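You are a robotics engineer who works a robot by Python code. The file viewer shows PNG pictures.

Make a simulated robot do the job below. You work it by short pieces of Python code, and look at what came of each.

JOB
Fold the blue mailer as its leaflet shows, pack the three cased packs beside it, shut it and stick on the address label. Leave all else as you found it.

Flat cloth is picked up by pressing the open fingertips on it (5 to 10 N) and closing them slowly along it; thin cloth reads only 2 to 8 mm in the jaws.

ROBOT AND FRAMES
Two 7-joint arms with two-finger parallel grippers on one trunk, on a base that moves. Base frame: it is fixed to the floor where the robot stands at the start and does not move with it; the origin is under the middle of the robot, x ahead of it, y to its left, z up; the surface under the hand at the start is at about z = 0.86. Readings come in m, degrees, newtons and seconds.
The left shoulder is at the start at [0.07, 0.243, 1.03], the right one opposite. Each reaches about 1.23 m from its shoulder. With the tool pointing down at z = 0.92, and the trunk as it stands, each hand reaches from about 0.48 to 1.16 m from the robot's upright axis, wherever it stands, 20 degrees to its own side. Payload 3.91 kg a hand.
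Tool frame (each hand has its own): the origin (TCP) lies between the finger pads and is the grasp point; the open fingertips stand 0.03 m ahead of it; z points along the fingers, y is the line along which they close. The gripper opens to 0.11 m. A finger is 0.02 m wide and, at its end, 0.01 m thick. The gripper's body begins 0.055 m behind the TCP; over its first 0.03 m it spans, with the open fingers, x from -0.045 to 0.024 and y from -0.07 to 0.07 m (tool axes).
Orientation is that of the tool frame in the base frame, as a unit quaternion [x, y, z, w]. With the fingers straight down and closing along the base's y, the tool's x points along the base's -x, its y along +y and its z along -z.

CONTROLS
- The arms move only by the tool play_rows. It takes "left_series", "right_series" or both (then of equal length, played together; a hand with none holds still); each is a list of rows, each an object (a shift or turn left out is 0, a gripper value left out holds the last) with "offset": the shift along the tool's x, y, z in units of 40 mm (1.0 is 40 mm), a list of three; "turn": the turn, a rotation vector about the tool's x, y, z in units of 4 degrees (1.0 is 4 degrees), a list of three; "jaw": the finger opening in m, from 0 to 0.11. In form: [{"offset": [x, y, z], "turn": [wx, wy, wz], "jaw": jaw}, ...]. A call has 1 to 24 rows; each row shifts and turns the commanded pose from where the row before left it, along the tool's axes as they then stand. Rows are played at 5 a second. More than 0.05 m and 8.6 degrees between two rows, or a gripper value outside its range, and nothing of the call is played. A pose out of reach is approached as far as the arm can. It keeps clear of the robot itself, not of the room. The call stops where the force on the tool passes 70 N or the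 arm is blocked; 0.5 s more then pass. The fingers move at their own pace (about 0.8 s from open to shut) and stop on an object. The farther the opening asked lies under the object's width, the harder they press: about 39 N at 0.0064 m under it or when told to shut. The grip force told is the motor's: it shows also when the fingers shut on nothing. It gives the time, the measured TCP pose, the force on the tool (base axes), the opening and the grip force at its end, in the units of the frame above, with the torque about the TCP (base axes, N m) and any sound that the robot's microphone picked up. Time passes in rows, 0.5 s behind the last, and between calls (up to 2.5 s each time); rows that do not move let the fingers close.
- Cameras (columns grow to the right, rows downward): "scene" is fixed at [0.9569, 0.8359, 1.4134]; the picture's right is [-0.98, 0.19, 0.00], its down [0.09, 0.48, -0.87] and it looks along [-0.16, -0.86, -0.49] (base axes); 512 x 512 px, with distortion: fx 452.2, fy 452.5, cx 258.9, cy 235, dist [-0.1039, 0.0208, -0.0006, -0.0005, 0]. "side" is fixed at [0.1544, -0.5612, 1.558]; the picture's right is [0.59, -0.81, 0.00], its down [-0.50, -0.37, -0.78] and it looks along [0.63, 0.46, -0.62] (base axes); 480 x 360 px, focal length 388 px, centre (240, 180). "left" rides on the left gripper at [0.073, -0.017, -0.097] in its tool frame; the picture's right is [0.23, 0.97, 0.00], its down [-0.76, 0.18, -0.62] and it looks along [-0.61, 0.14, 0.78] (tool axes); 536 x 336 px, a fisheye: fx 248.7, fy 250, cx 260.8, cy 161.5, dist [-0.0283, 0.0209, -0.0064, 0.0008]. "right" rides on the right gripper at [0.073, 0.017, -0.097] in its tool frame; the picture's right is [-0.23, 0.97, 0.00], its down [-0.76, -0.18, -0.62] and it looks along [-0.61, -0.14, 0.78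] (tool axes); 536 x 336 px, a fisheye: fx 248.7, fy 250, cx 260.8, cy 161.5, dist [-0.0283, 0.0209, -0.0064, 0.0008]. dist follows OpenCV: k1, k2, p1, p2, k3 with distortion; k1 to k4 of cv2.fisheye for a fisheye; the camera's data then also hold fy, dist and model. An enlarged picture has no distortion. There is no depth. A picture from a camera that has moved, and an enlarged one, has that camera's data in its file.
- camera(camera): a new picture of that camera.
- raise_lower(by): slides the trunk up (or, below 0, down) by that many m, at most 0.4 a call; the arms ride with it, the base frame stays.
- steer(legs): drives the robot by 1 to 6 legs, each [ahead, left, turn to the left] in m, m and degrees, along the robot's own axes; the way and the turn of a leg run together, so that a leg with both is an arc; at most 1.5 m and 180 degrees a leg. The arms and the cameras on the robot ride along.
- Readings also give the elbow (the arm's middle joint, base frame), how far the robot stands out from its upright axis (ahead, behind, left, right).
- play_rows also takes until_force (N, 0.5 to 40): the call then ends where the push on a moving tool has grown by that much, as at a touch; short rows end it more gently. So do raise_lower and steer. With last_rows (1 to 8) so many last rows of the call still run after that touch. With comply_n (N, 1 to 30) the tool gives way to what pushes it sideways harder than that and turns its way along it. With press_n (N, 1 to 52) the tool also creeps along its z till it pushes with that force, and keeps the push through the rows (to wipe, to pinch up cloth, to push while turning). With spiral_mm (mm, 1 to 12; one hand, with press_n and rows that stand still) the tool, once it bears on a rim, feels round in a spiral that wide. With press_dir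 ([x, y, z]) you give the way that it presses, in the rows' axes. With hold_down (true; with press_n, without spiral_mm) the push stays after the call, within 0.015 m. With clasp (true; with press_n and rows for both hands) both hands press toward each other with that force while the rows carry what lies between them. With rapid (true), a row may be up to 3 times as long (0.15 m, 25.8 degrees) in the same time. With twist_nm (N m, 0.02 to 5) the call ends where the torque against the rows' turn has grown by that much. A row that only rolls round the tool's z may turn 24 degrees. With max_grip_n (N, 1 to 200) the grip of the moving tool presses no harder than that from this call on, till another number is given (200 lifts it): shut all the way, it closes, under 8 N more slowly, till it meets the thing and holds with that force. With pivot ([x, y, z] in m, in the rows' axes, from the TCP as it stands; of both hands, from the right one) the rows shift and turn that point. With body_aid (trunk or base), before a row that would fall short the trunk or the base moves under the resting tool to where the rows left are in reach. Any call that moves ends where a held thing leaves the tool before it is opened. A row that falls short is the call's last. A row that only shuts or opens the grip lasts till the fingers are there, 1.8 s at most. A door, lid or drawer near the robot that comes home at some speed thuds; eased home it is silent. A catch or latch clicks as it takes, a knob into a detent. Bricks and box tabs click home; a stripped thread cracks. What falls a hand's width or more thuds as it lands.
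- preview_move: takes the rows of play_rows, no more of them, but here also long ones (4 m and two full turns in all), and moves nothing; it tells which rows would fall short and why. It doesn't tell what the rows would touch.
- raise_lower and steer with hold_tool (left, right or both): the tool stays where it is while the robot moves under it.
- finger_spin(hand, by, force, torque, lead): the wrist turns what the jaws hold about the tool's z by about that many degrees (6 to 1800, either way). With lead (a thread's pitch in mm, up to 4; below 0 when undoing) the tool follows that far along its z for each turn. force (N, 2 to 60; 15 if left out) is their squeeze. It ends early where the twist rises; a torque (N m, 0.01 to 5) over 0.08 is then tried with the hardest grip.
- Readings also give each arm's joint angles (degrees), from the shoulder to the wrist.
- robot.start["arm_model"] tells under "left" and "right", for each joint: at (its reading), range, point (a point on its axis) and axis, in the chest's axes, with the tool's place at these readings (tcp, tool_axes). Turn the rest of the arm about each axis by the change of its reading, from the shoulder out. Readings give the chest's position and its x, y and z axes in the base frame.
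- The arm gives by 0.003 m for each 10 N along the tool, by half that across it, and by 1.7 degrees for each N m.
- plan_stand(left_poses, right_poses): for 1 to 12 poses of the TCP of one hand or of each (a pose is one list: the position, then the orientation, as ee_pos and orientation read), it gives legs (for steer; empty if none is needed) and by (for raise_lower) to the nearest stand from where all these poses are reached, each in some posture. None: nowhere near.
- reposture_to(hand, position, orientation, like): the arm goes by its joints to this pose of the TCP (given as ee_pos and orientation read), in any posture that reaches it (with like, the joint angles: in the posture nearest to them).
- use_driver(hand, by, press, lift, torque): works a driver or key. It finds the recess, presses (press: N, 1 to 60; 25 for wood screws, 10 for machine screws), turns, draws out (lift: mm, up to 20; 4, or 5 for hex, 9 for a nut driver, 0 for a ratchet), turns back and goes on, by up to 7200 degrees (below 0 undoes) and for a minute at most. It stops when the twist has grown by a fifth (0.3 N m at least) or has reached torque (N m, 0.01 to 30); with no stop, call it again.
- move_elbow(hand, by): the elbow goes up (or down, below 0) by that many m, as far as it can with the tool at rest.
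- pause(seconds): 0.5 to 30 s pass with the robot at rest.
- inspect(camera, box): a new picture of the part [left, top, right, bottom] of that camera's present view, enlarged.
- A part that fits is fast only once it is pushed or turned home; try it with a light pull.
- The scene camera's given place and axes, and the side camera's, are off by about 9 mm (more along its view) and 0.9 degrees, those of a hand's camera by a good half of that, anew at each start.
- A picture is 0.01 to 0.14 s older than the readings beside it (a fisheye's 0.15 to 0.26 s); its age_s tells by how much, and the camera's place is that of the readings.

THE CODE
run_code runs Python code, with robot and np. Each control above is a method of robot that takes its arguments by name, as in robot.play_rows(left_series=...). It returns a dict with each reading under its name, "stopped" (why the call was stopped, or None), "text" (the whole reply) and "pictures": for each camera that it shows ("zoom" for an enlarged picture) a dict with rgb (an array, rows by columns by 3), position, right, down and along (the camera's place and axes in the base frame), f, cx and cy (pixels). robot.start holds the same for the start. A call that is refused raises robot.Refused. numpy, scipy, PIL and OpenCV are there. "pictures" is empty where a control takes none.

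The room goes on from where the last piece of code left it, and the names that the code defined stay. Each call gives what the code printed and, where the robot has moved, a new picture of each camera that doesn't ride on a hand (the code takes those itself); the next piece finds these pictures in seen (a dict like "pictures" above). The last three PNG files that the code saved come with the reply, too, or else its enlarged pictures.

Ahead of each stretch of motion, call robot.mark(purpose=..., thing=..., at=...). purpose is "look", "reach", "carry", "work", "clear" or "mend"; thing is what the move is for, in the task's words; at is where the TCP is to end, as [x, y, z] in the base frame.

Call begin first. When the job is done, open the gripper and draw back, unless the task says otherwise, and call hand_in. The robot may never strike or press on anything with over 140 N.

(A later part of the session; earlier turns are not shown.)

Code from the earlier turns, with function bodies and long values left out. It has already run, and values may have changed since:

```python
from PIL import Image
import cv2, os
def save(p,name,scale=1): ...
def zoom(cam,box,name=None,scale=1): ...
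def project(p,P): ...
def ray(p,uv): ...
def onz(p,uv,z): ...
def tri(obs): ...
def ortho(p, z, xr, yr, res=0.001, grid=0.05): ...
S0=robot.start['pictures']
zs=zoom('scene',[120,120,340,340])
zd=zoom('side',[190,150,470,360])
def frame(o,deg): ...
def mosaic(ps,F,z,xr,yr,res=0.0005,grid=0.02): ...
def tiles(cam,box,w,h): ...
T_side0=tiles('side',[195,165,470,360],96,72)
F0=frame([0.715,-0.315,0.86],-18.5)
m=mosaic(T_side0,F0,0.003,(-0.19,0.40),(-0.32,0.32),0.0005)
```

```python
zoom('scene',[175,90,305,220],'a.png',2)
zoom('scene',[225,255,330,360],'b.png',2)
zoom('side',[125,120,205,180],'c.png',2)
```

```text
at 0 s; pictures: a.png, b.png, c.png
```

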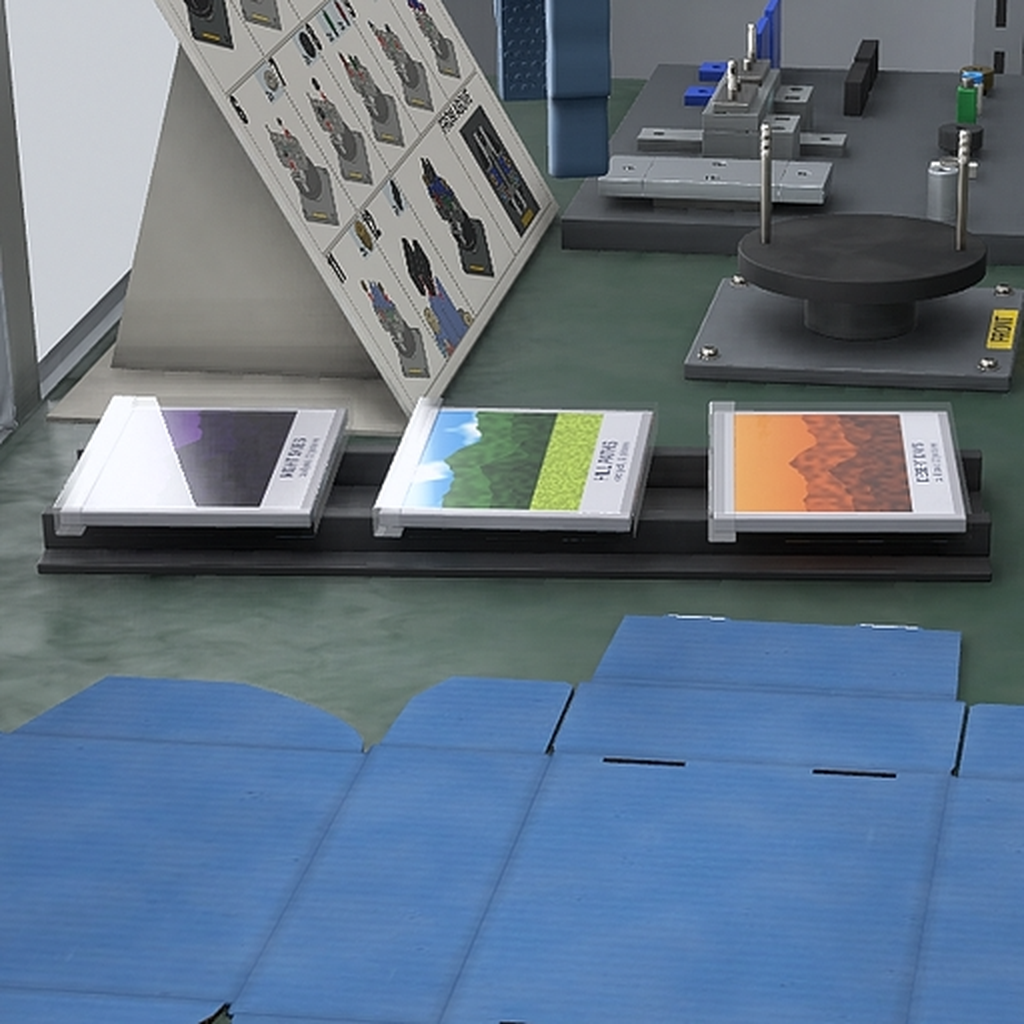

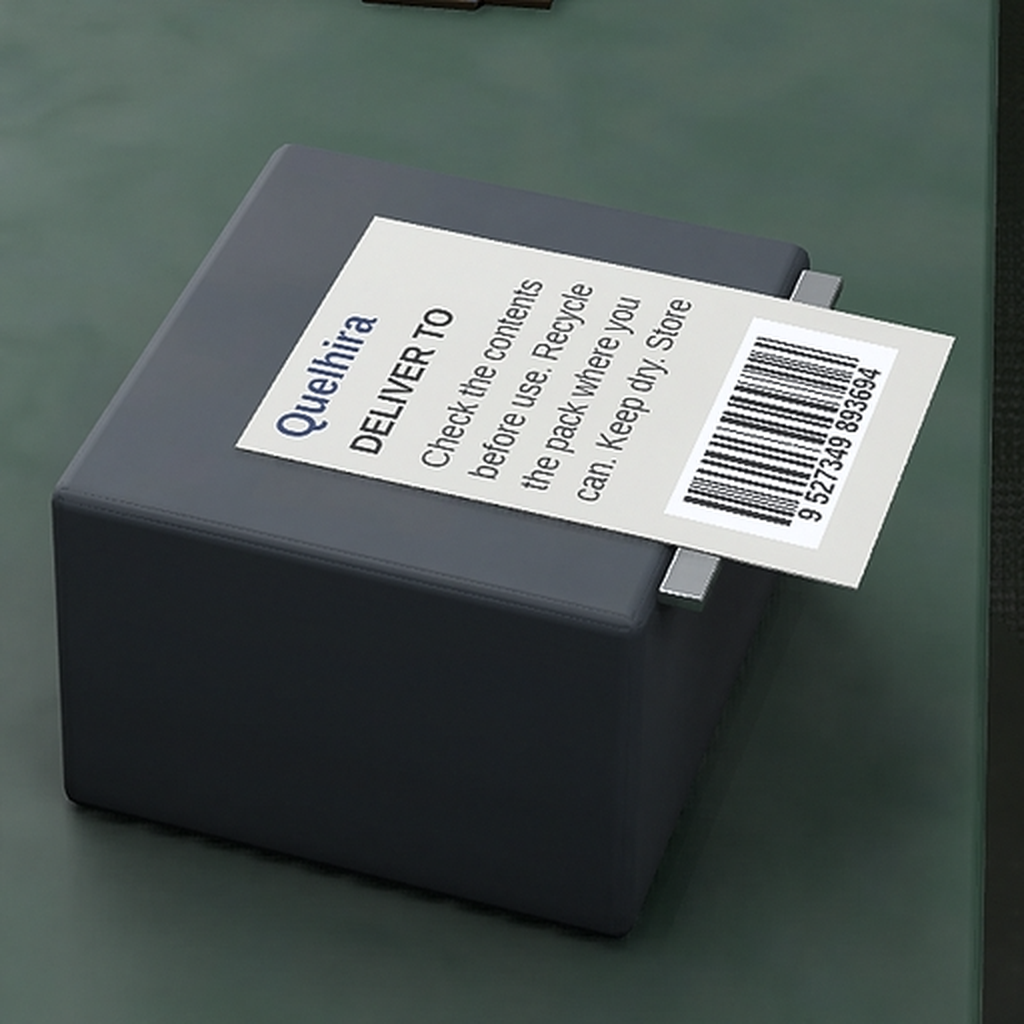

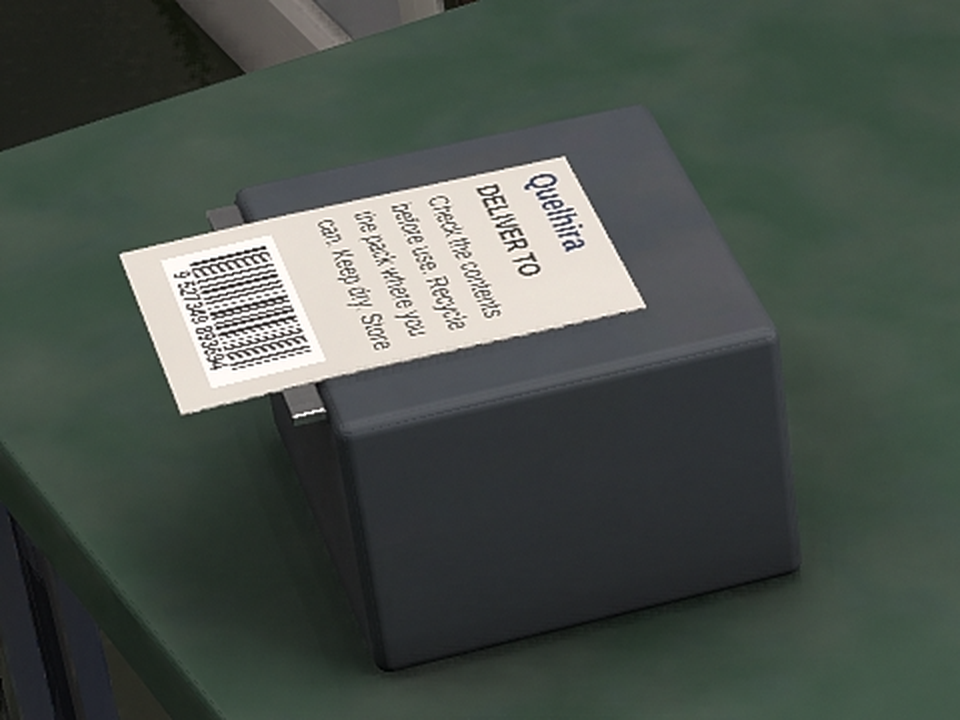

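```python
T_scene0=tiles('scene',[125,130,325,260],86,86)
m=mosaic(T_scene0,F0,0.003,(-0.19,0.40),(-0.32,0.32),0.0005); save(m,'a.png')
T_right0=tiles('right',[0,0,536,220],180,113)
m=mosaic(T_right0,F0,0.003,(-0.19,0.40),(-0.55,0.32),0.0007); save(m,'b.png')
print({a:b for a,b in T_right0[0].items() if a!='rgb'})
```

```text
{'position': array([ 0.6728, -0.4577,  1.2272]), 'right': array([0.2285, 0.9735, 0.0016]), 'down': array([ 0.7621, -0.1799,  0.622 ]), 'along': array([ 0.6058, -0.1409, -0.783 ]), 'f': 276.4, 'cx': 592.5, 'cy': 592.5, 'age_s': 0.192}
at 0 s; pictures: a.png, b.png
```

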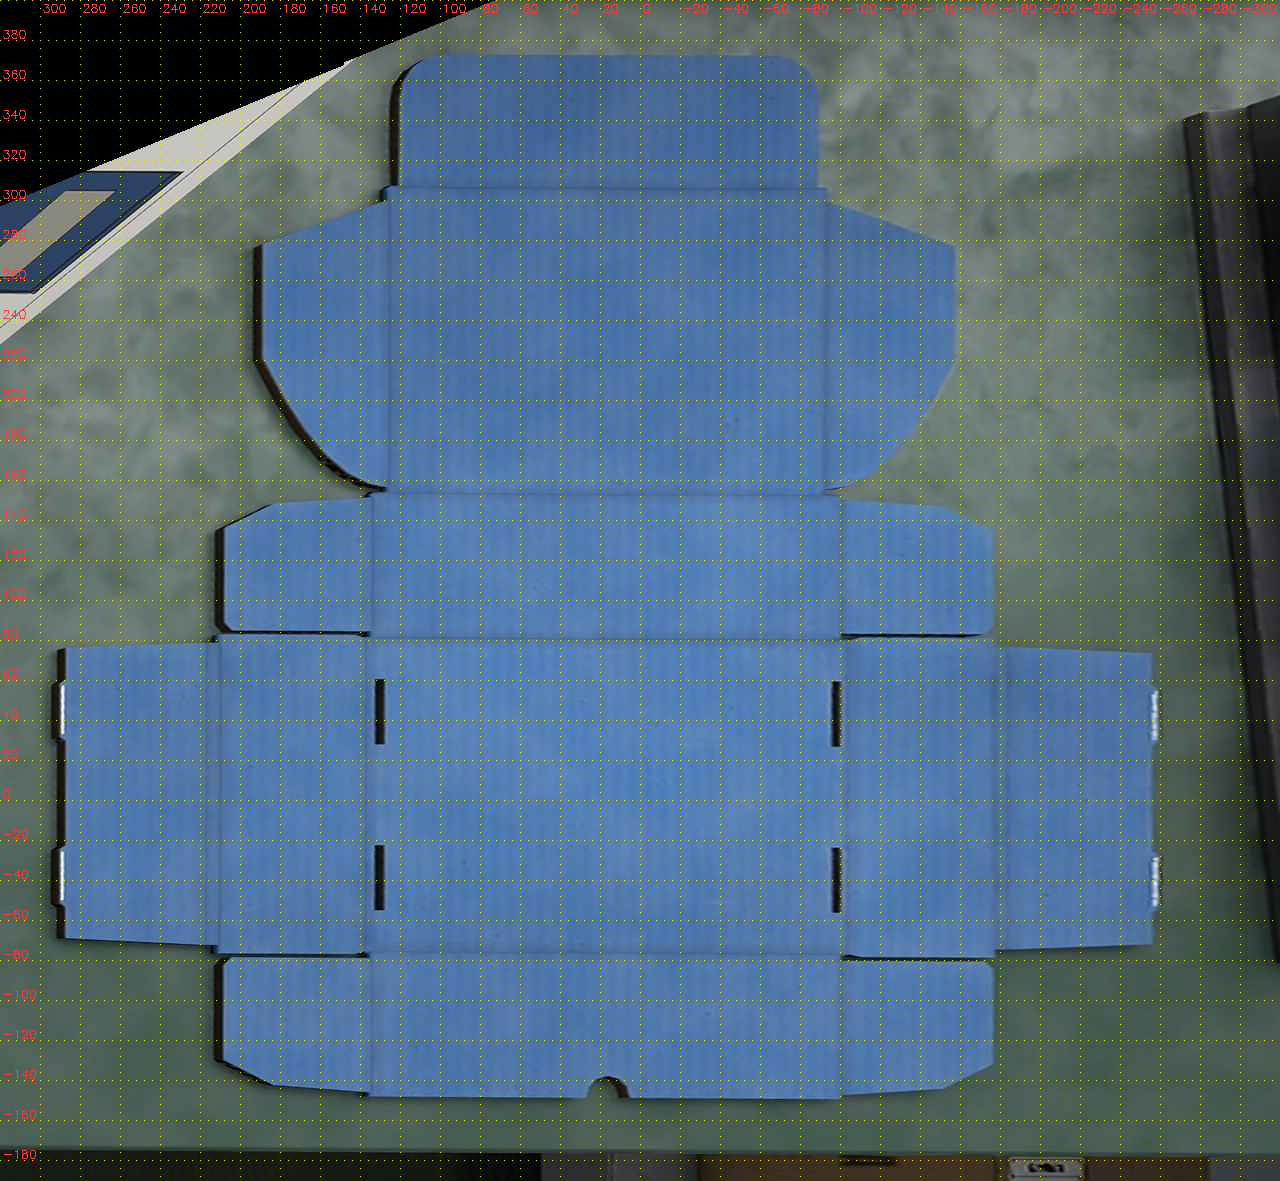

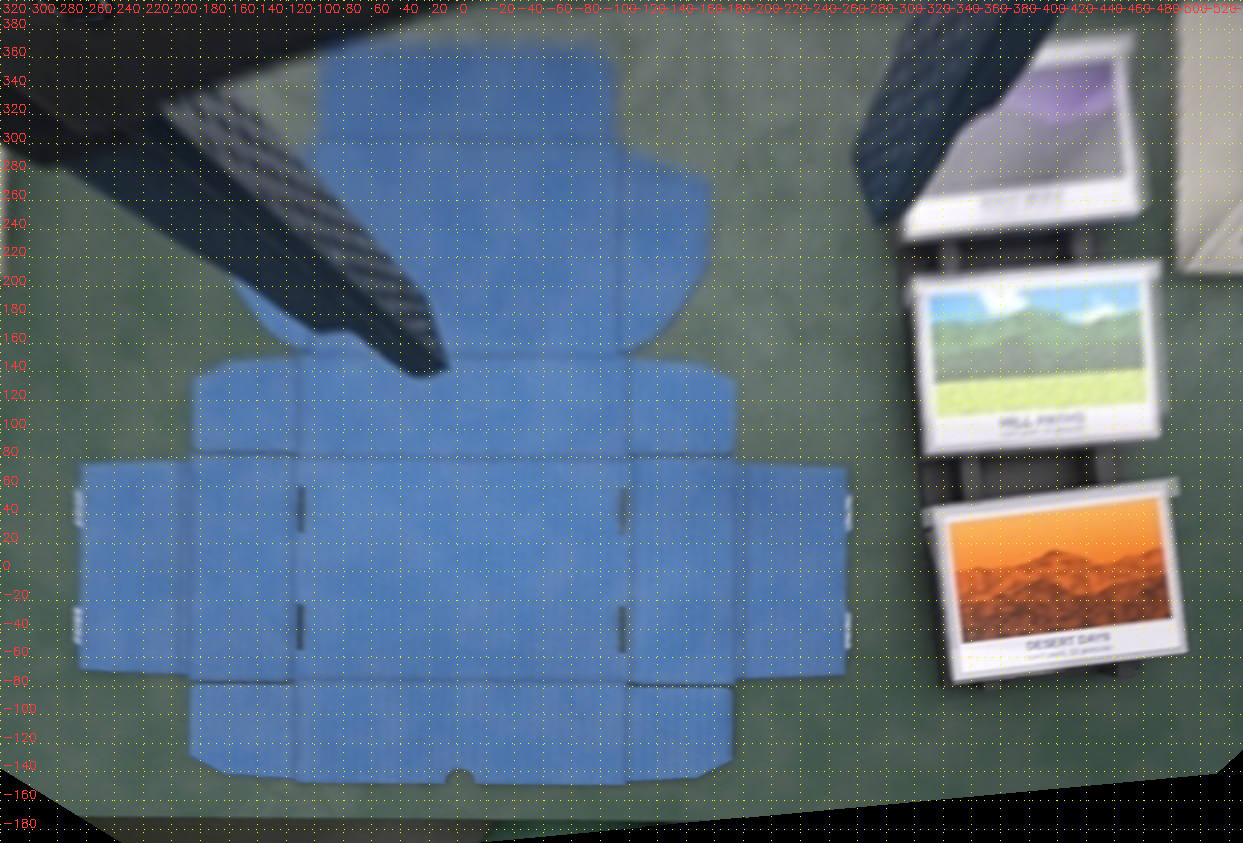

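```python
zLs=zoom('scene',[380,60,512,220],'a.png',2)
zRs=zoom('scene',[195,0,315,120],'b.png',2)
zLd=zoom('side',[0,0,160,120],'c.png',2)
```

```text
at 0 s; pictures: a.png, b.png, c.png
```

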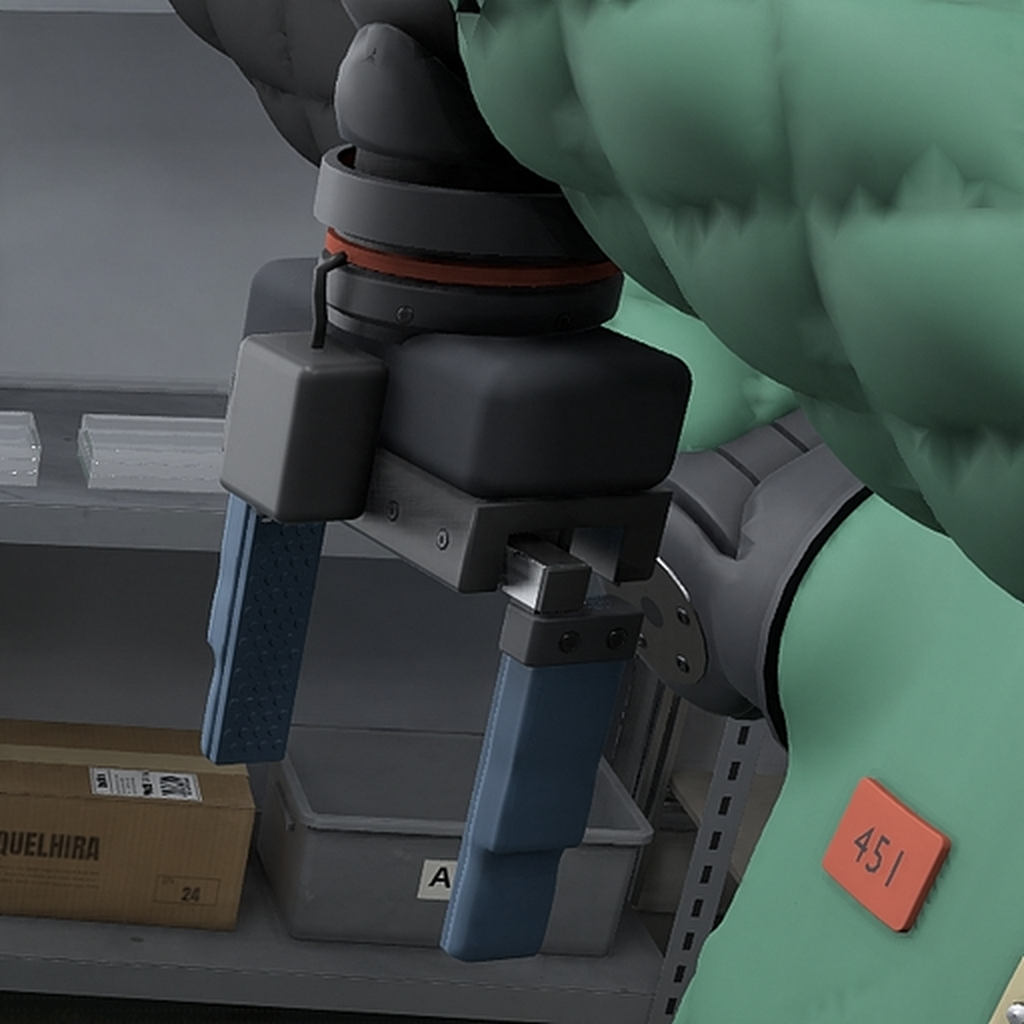

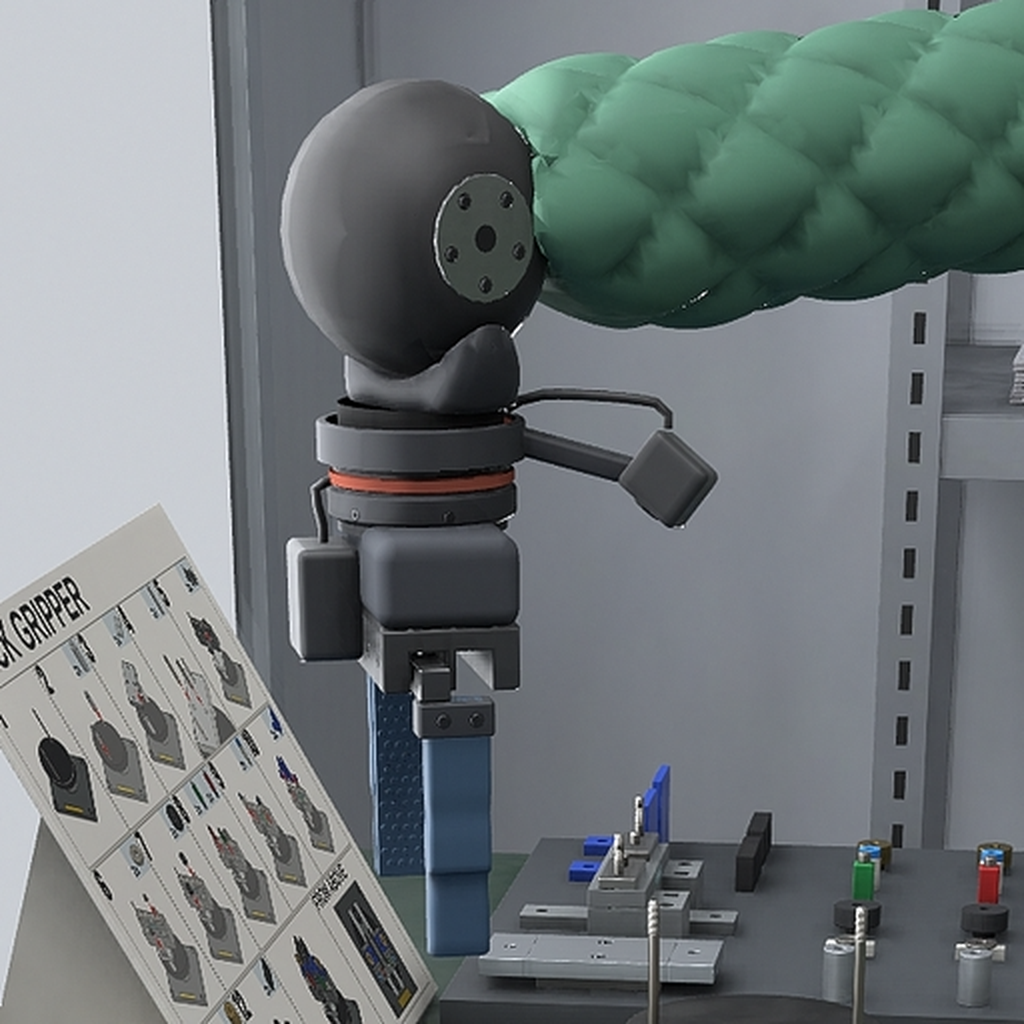

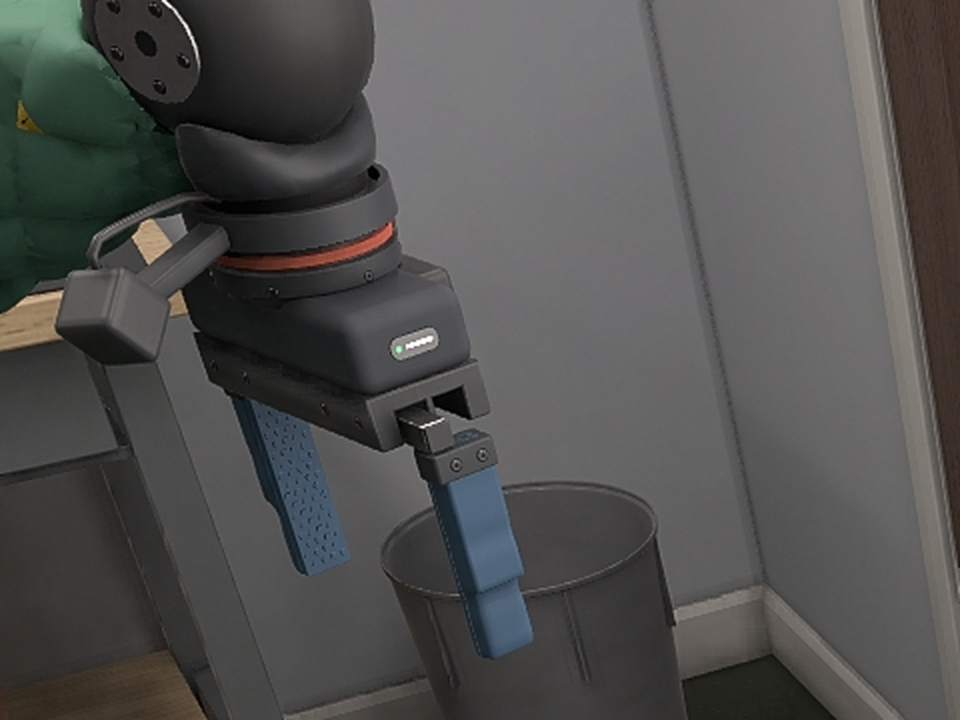

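```python
from scipy.spatial.transform import Rotation as Rot
def pose(r,h): return np.array(r[h+'_ee_pos']),Rot.from_quat(r[h+'_orientation']).as_matrix()
def finger_pts(gap):
    P=[]
    for s in (1,-1):
        for x in (-.01,.01):
            for y in (0,.01):
                P.append([x,s*(gap/2+y),.03])
    return np.array(P)
def overlay(p,pts,name,scale=2,col=(255,0,0)):
    im=np.array(Image.fromarray(p['rgb'].astype(np.uint8)).resize((p['rgb'].shape[1]*scale,p['rgb'].shape[0]*scale),Image.LANCZOS))
    for i,uv in enumerate(project(p,pts)):
        u,v=(uv+0.5)*scale-0.5
        if abs(u)<5000 and abs(v)<5000:
            cv2.circle(im,(int(round(u)),int(round(v))),3,col,-1); cv2.putText(im,str(i),(int(u)+4,int(v)-4),0,0.45,col,1)
    save(im,name)
pL,RL=pose(robot.start,'left'); pR,RR=pose(robot.start,'right')
zLs=zoom('scene',[390,140,475,225]); overlay(zLs,finger_pts(.11)@RL.T+pL,'a.png')
zRd=zoom('side',[345,140,445,220]); overlay(zRd,finger_pts(.11)@RR.T+pR,'b.png')
zLd=zoom('side',[25,58,105,118]); overlay(zLd,finger_pts(.11)@RL.T+pL,'c.png')
```

```text
at 0 s; pictures: a.png, b.png, c.png
```

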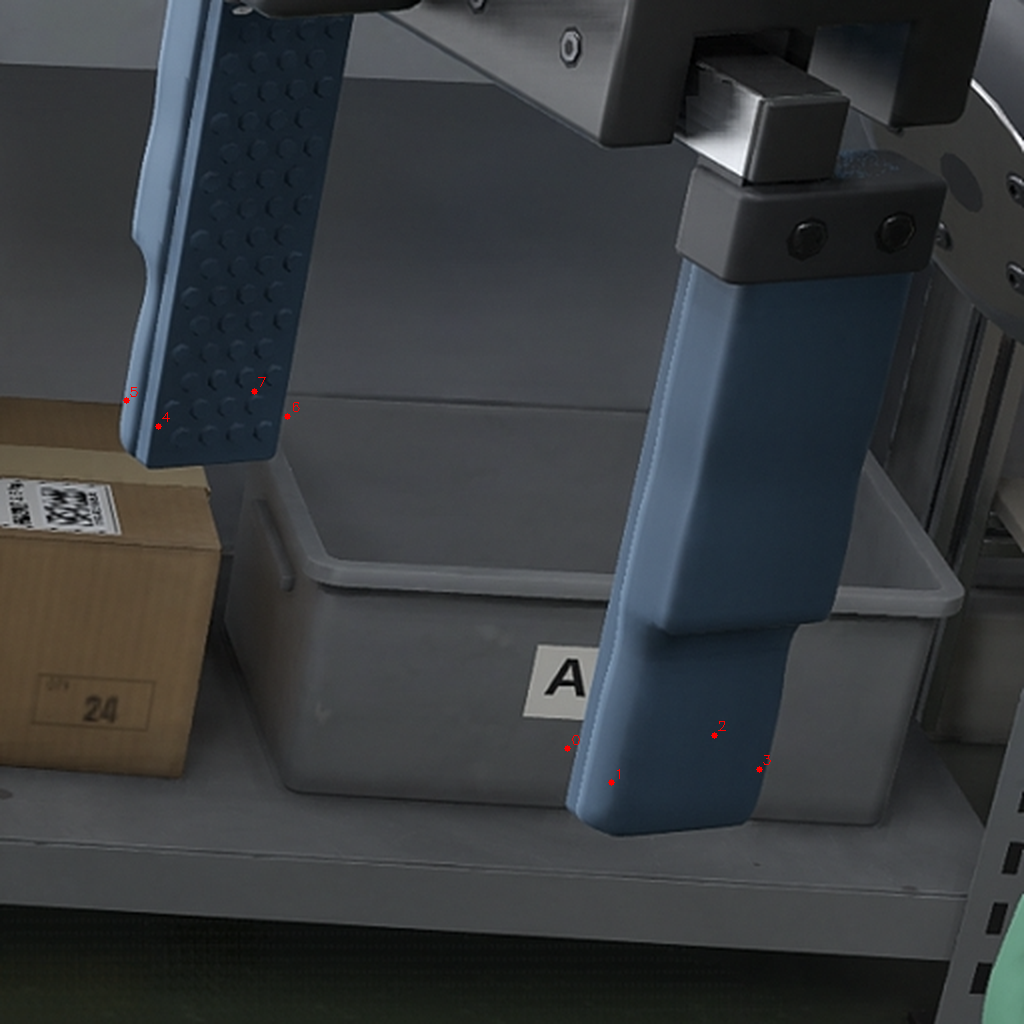

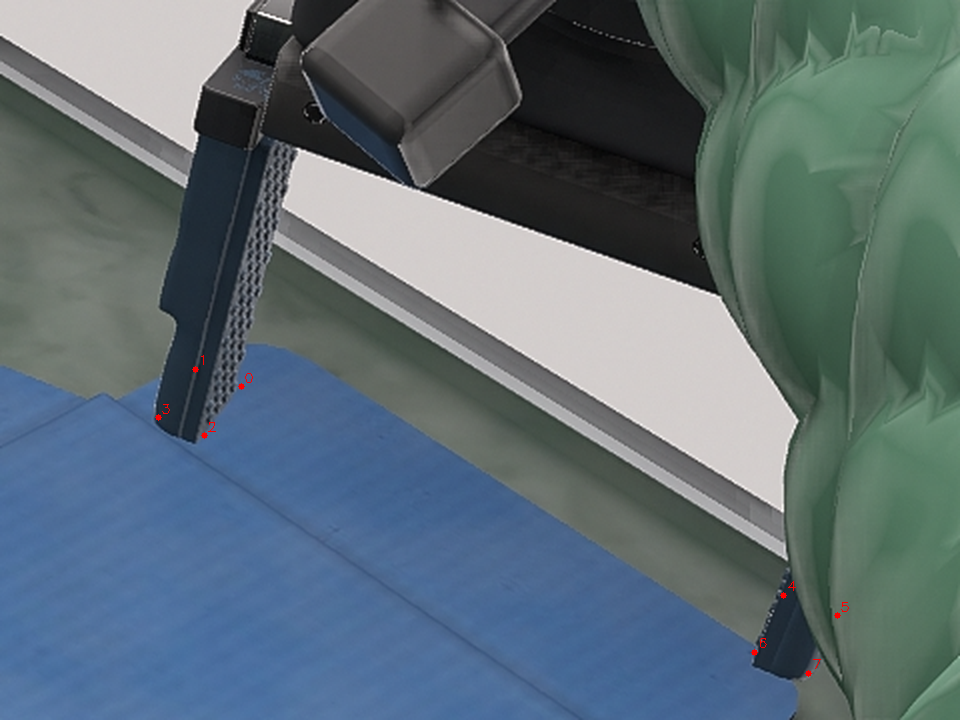

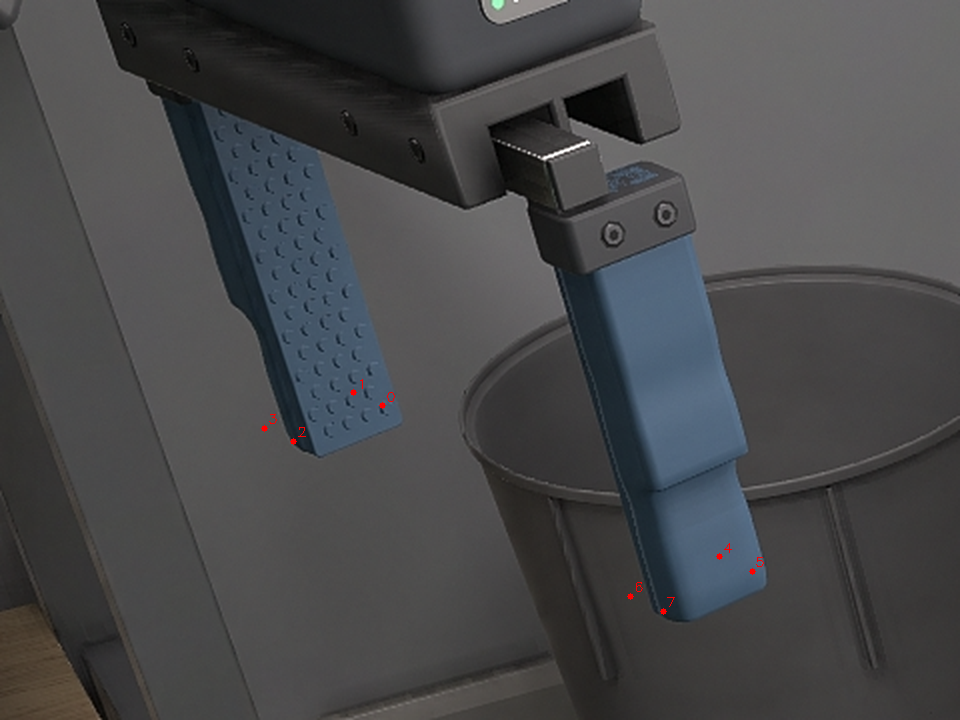

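```python
from scipy.optimize import least_squares
CORR={k:np.zeros(6) for k in ('scene','side','left','right')}
def camR(p): return np.stack([p['right'],p['down'],p['along']],1)
def fix(p,cam,c=None):
    c=CORR[cam] if c is None else c
    q=dict(p); R=camR(p); R2=R@Rot.from_rotvec(c[3:]).as_matrix()
    q['position']=np.array(p['position'])+R@c[:3]; q['right'],q['down'],q['along']=R2.T
    return q
OBS=[] # (cam, pos, R, dir_cam, point name, sigma(rad))
KNOWN={}
def add_uv(cam,p,uv,name,sig):
    o,d=ray(p,uv); R=camR(p); OBS.append((cam,o,R,np.linalg.solve(R,d),name,sig))
def add_pt(cam,p,X,name,sig):
    d=np.array(X)-p['position']; d/=np.linalg.norm(d); R=camR(p); OBS.append((cam,np.array(p['position']),R,np.linalg.solve(R,d),name,sig))
def mos2w(u,v,res,F=F0,z=0.003,x1=0.40,y1=0.32): return F[0]+F[1]@np.array([x1-v*res,y1-u*res,z])
sd={1:(417.5,714.5),2:(415.5,881),3:(871.5,720),4:(869.5,886.5),5:(107,648),6:(104.5,939),7:(1185,660),8:(305,244),9:(995,251),10:(407,1101),11:(875,1107),12:(870,192),13:(432,186),14:(640,1081),15:(260,1062),16:(1023,1072),17:(265,529),18:(1029,539)}
sc={1:(379.5,711.5),2:(379.5,877.5),3:(836.5,714),4:(836.5,880),5:(66,649),6:(65,938),7:(1152,653),8:(263,245),9:(955,246),10:(370,1096),11:(840,1099),12:(826,188),13:(389,186),14:(607,1076),15:(223,1060),16:(993,1065),17:(224,528),18:(993,532)}
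rt={1:(301,508),2:(300,627),3:(623,511),4:(622,629),5:(81,464),6:(79,669),7:(846,467),9:(709,177),10:(297,782),11:(627,784),14:(460,769),15:(190,756),16:(733,759),17:(193,378),18:(735,380)}
for k,v in sd.items(): add_pt('side',T_side0[0],mos2w(*v,0.0005),'b%d'%k,0.0006)
for k,v in sc.items(): add_pt('scene',T_scene0[0],mos2w(*v,0.0005),'b%d'%k,0.0004)
for k,v in rt.items(): add_pt('right',T_right0[0],mos2w(*v,0.0007),'b%d'%k,0.002)
def up(u,v,s=2): return ((u+0.5)/s-0.5,(v+0.5)/s-0.5)
fl=finger_pts(.11)@RL.T+pL; fr=finger_pts(.11)@RR.T+pR
for i in range(8): KNOWN['fl%d'%i]=fl[i]; KNOWN['fr%d'%i]=fr[i]
add_uv('scene',zLs,up(146,469),'fl4',0.001); add_uv('scene',zLs,up(275,459),'fl6',0.001); add_uv('scene',zLs,up(565,806),'fl0',0.0015)
add_uv('side',zLd,up(317,458),'fl2',0.001); add_uv('side',zLd,up(403,423),'fl0',0.001)
add_uv('side',zRd,up(197,444),'fr2',0.001); add_uv('side',zRd,up(751,664),'fr6',0.001)
zl1=zoom('scene',[225,255,330,360]); zl2=zoom('side',[125,120,205,180])
for n,a,b in (('l1',(375,216),(645,307)),('l2',(235,447),(565,156)),('l3',(858,588),(119,253)),('l4',(956,337),(181,414))):
    add_uv('scene',zl1,up(*a),n,0.0004); add_uv('side',zl2,up(*b),n,0.0005)
zRs=zoom('scene',[215,50,300,135]); overlay(zRs,fr,'a.png')
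T_left0=tiles('left',[0,0,300,220],180,113)
m=mosaic(T_left0,F0,0.003,(-0.19,0.40),(-0.32,0.32),0.0005); save(m,'b.png')
zll=zoom('left',[140,60,400,223]); overlay(zll,fl,'c.png')
```

```text
at 0 s; pictures: a.png, b.png, c.png
```

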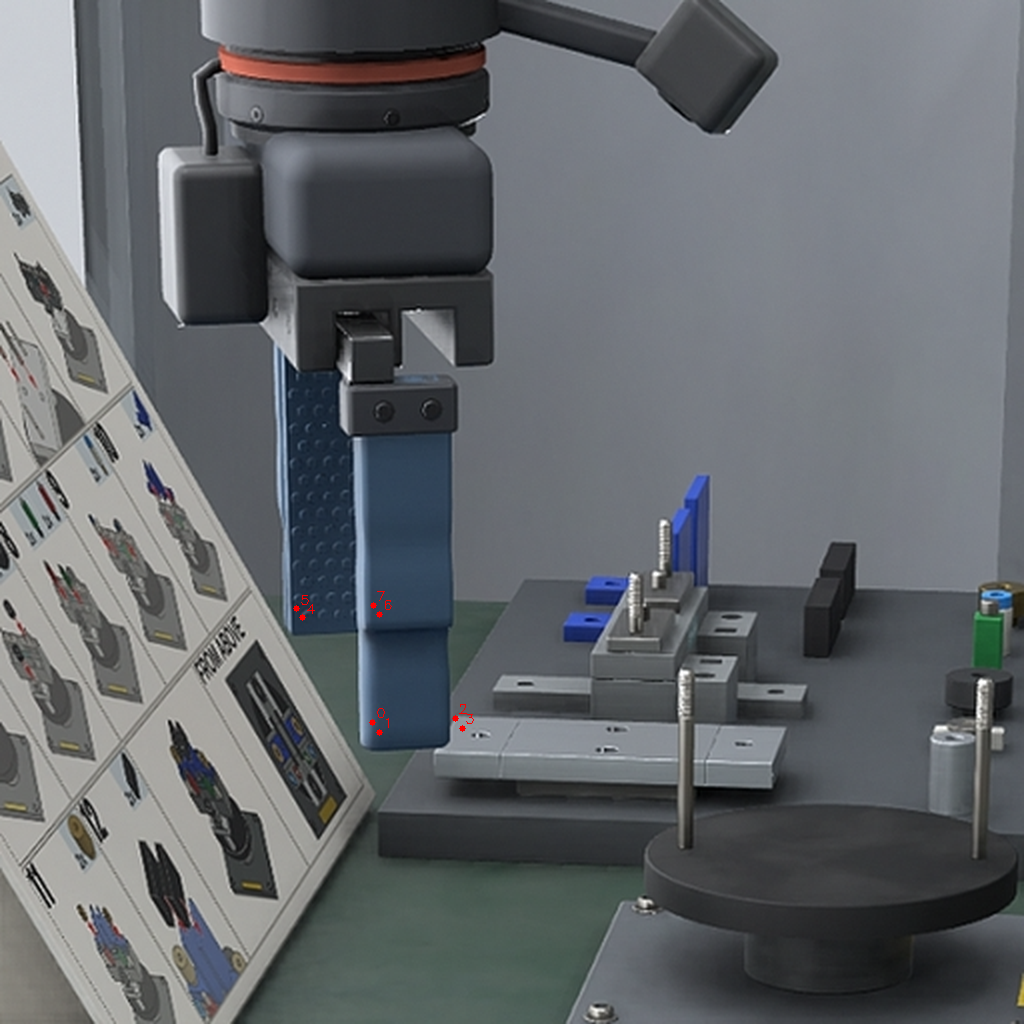

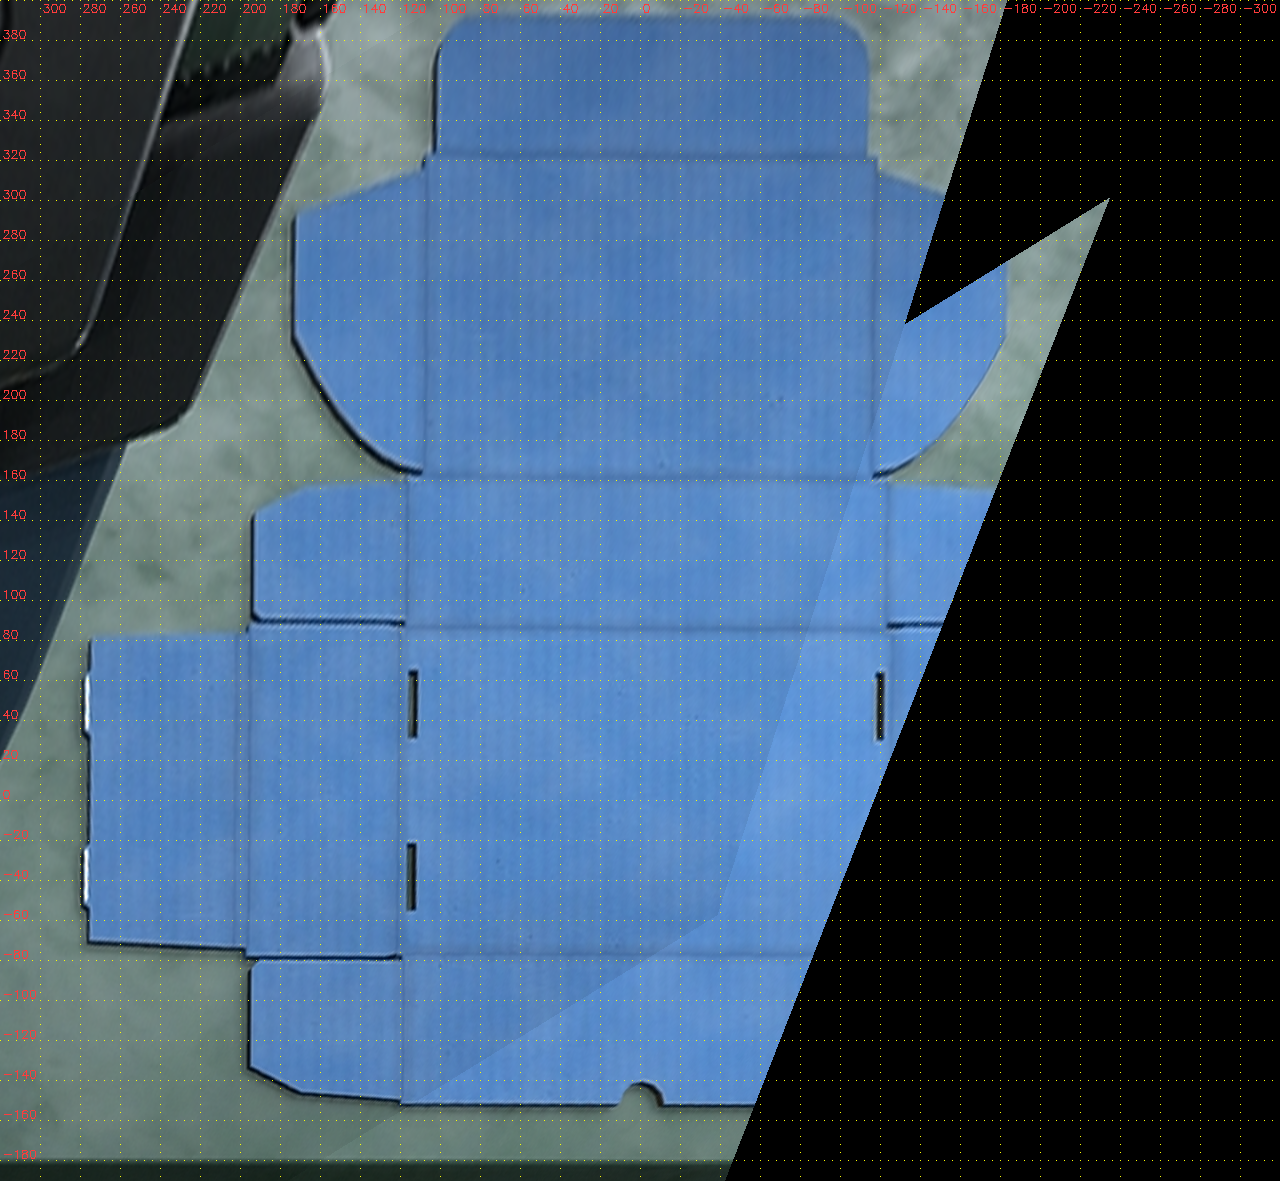

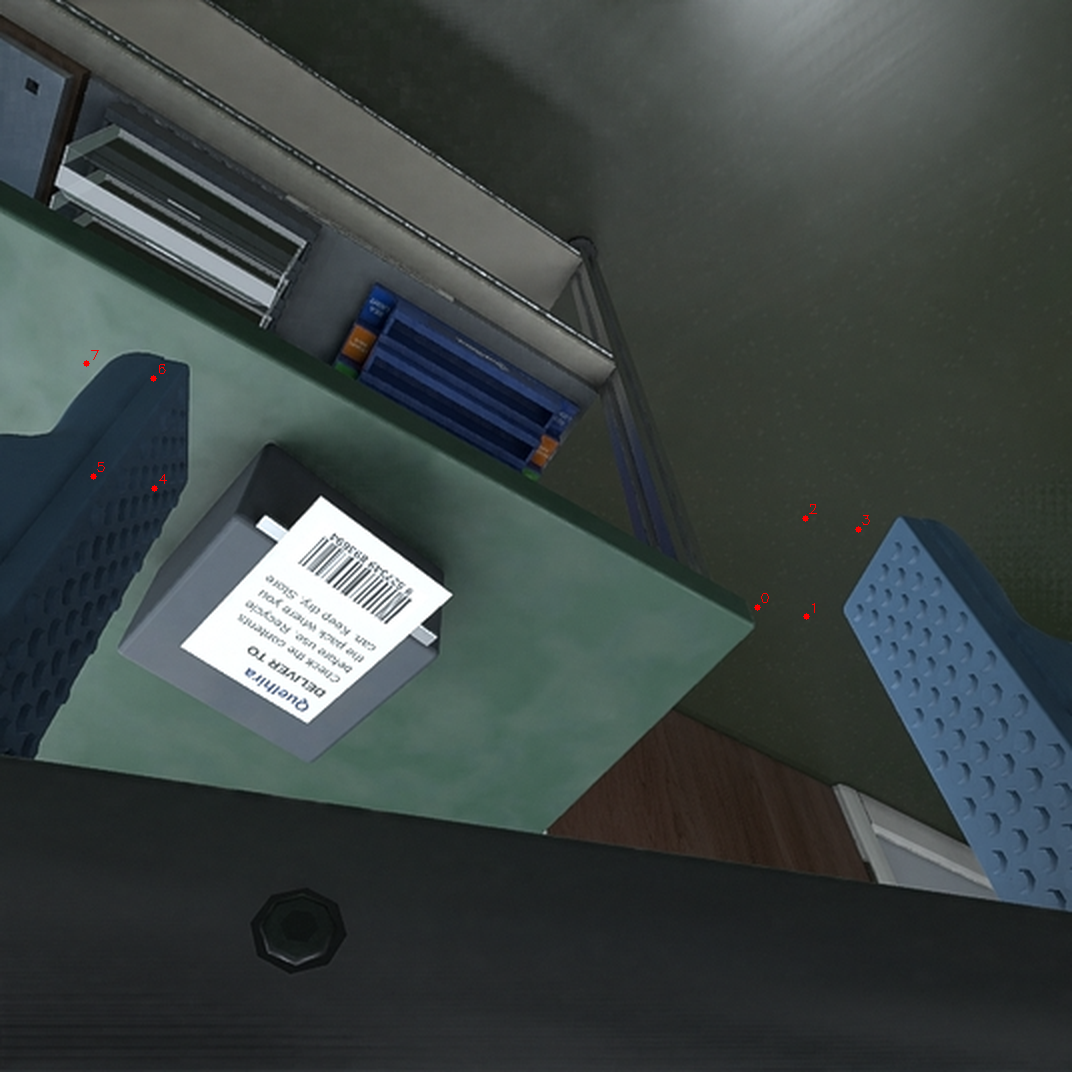

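```python
lf={1:(413,704),2:(411.5,877),3:(880,707),5:(91,637),6:(89,940),8:(295,216),10:(401,1104),12:(877,157),14:(641,1082),15:(251,1066),17:(254,515)}
for k,v in lf.items(): add_pt('left',T_left0[0],mos2w(*v,0.0005),'b%d'%k,0.0012)
for n,a in (('l1',(181,646)),('l2',(307,724)),('l3',(452,594)),('l4',(323,497)),('fl6',(189,363)),('fl4',(188,476)),('fl2',(902,516)),('fl0',(843,609))):
    add_uv('left',zll,up(*a),n,0.001 if n[0]=='l' else 0.003)
add_uv('scene',zRs,up(292,633),'fr4',0.0008)
zrr=zoom('right',[140,60,400,223]); overlay(zrr,fr,'a.png')
zlab_r=zoom('right',[420,0,536,120],'b.png',2)
```

```text
at 0 s; pictures: a.png, b.png
```

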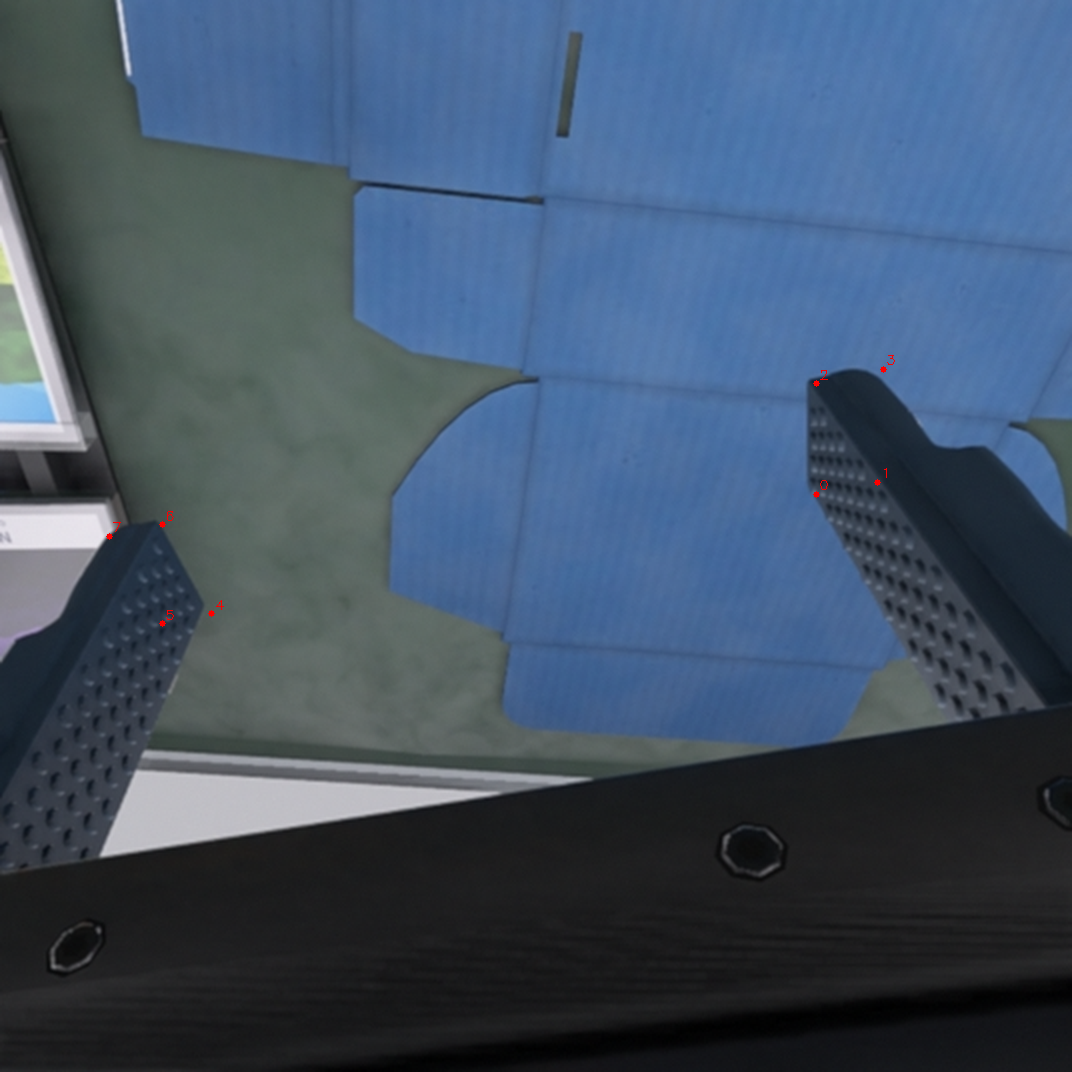

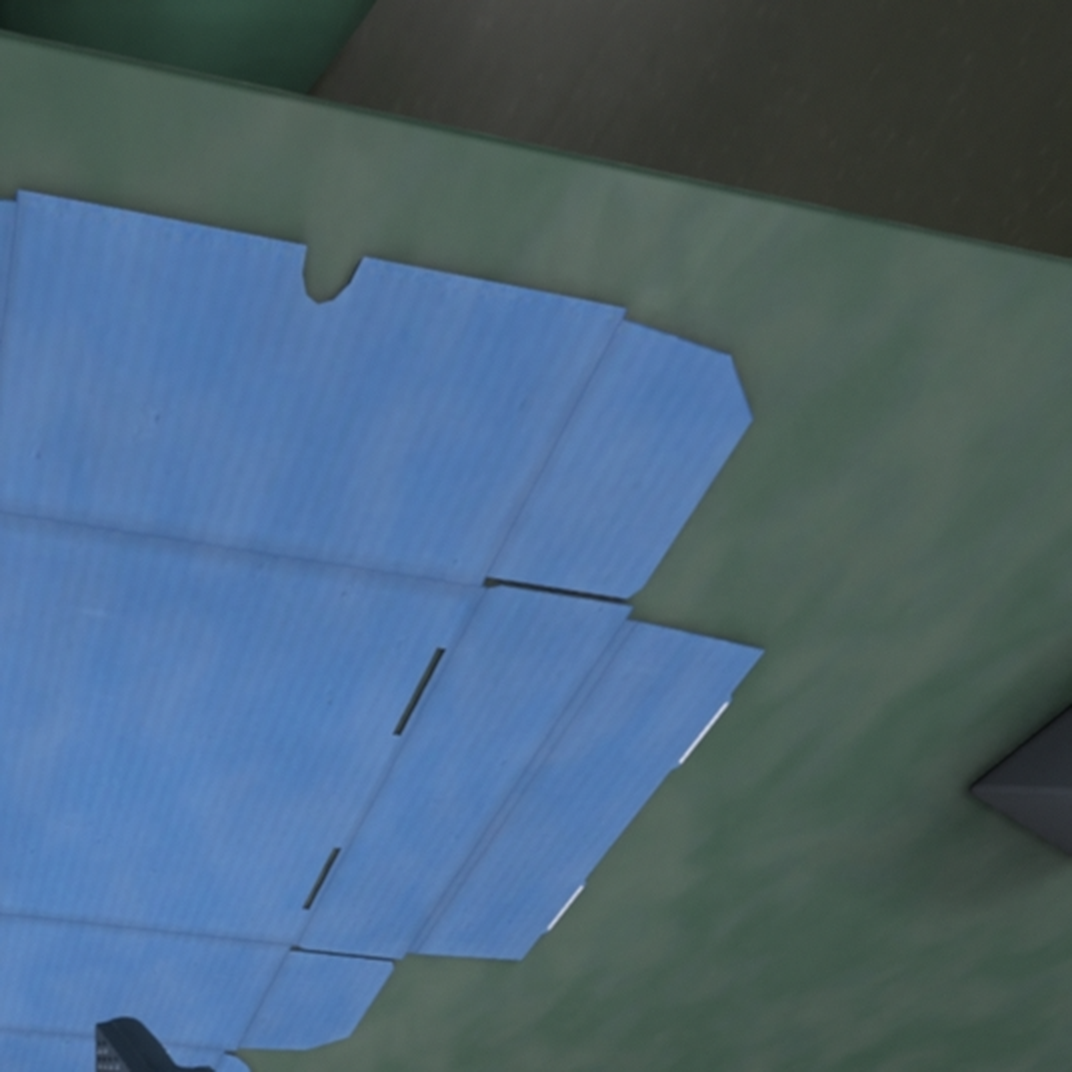

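```python
for n,a in (('fr2',(808,381)),('fr0',(808,484)),('fr6',(159,520)),('fr4',(205,603))):
    add_uv('right',zrr,up(*a),n,0.003)
for n,a in (('b7',(143,136)),('b9',(389,591)),('b18',(354,319)),('b3',(569,84)),('b12',(502,642))):
    add_uv('right',zrr,up(*a),n,0.001)
for n,a in (('b11',(19,190)),('b10',(626,309)),('b15',(753,420)),('b6',(765,651)),('b5',(521,960)),('b2',(419,692)),('b1',(322,879)),('b14',(321,302))):
    add_uv('right',zlab_r,up(*a),n,0.001)
ZPRI={}
def bundle(verbose=True):
    cams=list(CORR); names=sorted({o[4] for o in OBS if o[4] not in KNOWN})
    X0=[]
    for n in names:
        A=np.zeros((3,3));b=np.zeros(3)
        for cam,o,R,d,nm,s in OBS:
            if nm==n:
                w=R@d; w/=np.linalg.norm(w); M=np.eye(3)-np.outer(w,w); A+=M;b+=M@o
        X0.append(np.linalg.solve(A,b))
    idx={n:i for i,n in enumerate(names)}
    def res(x,det=False):
        C={c:x[6*i:6*i+6] for i,c in enumerate(cams)}; X=x[24:].reshape(-1,3); r=[]
        RC={c:Rot.from_rotvec(C[c][3:]).as_matrix() for c in cams}
        for cam,o,R,d,nm,s in OBS:
            P=KNOWN[nm] if nm in KNOWN else X[idx[nm]]
            v=P-(o+R@C[cam][:3]); v/=np.linalg.norm(v); w=R@RC[cam]@d; w/=np.linalg.norm(w)
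            e=np.cross(v,w)/s; r+=list(e)
            if det and np.linalg.norm(e)>2.5: print(cam,nm,round(np.linalg.norm(e),1))
        for c in cams:
            k=1 if c in('scene','side') else 0.6
            r+=list(C[c][:3]/(0.008*k))+list(C[c][3:]/(0.012*k))
        for n,(z,s) in ZPRI.items(): r.append((X[idx[n]][2]-z)/s)
        zz=[X[idx[n]][2] for n in ('b1','b2','b3','b4')]; r+=list((np.array(zz)-np.mean(zz))/0.0001)
        return np.array(r)
    s=least_squares(res,np.r_[np.concatenate([CORR[c] for c in cams]),np.ravel(X0)],loss='soft_l1',f_scale=2,x_scale=0.01)
    for i,c in enumerate(cams): CORR[c]=s.x[6*i:6*i+6]
    if verbose:
        res(s.x,True)
        for c in cams: print(c,np.round(CORR[c][:3]*1000,1),np.round(np.degrees(CORR[c][3:]),2))
    return {n:s.x[24:].reshape(-1,3)[i] for n,i in idx.items()}
PT=bundle()
c=np.mean([PT['b%d'%i] for i in (1,2,3,4)],0)
dy=PT['b1']+PT['b2']-PT['b3']-PT['b4']; dx=(PT['b8']+PT['b9']+PT['b12']+PT['b13'])/4-(PT['b10']+PT['b11'])/2
print(c,np.degrees(np.arctan2(dy[1],dy[0]))-90,np.degrees(np.arctan2(dx[1],dx[0])))
FB=frame([c[0],c[1],c[2]-0.002],np.degrees(np.arctan2(dx[1],dx[0])))
def toB(P): return (np.array(P)-FB[0])@FB[1]
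def toW(P): return np.array(P)@FB[1].T+FB[0]
for n in PT: print(n,np.round(toB(PT[n])*1000,1))
```

```text
left fl4 2.6
scene [  2.8 -10.3   3.1] [-0.24 -0.05  0.14]
side [ 5.8 -2.3 -3.3] [-0.01 -0.42 -0.04]
left [-10.1  -0.1  13.1] [ 0.46 -0.11  0.25]
right [ 0.4  1.2 -1.4] [-0.06  0.18  0.14]
[ 0.71730221 -0.31453578  0.86118558] -18.903949630979128 -18.87552186026832
b1 [ 42.  114.4   2. ]
b10 [-152.   117.7    1.4]
b11 [-152.  -117.9    1. ]
b12 [ 307.7 -110.1    1. ]
b13 [307.7 110.1   1.8]
b14 [-141.2    0.5    2.1]
b15 [-133.9  192.3    2.1]
b16 [-134.  -192.9    1.6]
b17 [134.4 192.1   1.7]
b18 [ 134.6 -192.5    1.6]
b2 [-41.9 114.3   2. ]
b3 [  41.7 -114.4    2. ]
b4 [ -41.8 -114.4    2. ]
b5 [ 73.2 271.4   2. ]
b6 [-72.9 271.6   2. ]
b7 [  73.7 -271.7    1.7]
b8 [277.5 173.4   2. ]
b9 [ 278.2 -173.7    1.3]
l1 [-56.8 470.3  75. ]
l2 [-41.2 544.7  75.1]
l3 [-153.3  567.4   74.2]
l4 [-168.7  493.7   74.6]
at 0 s; pictures: none, as the robot has not moved
```

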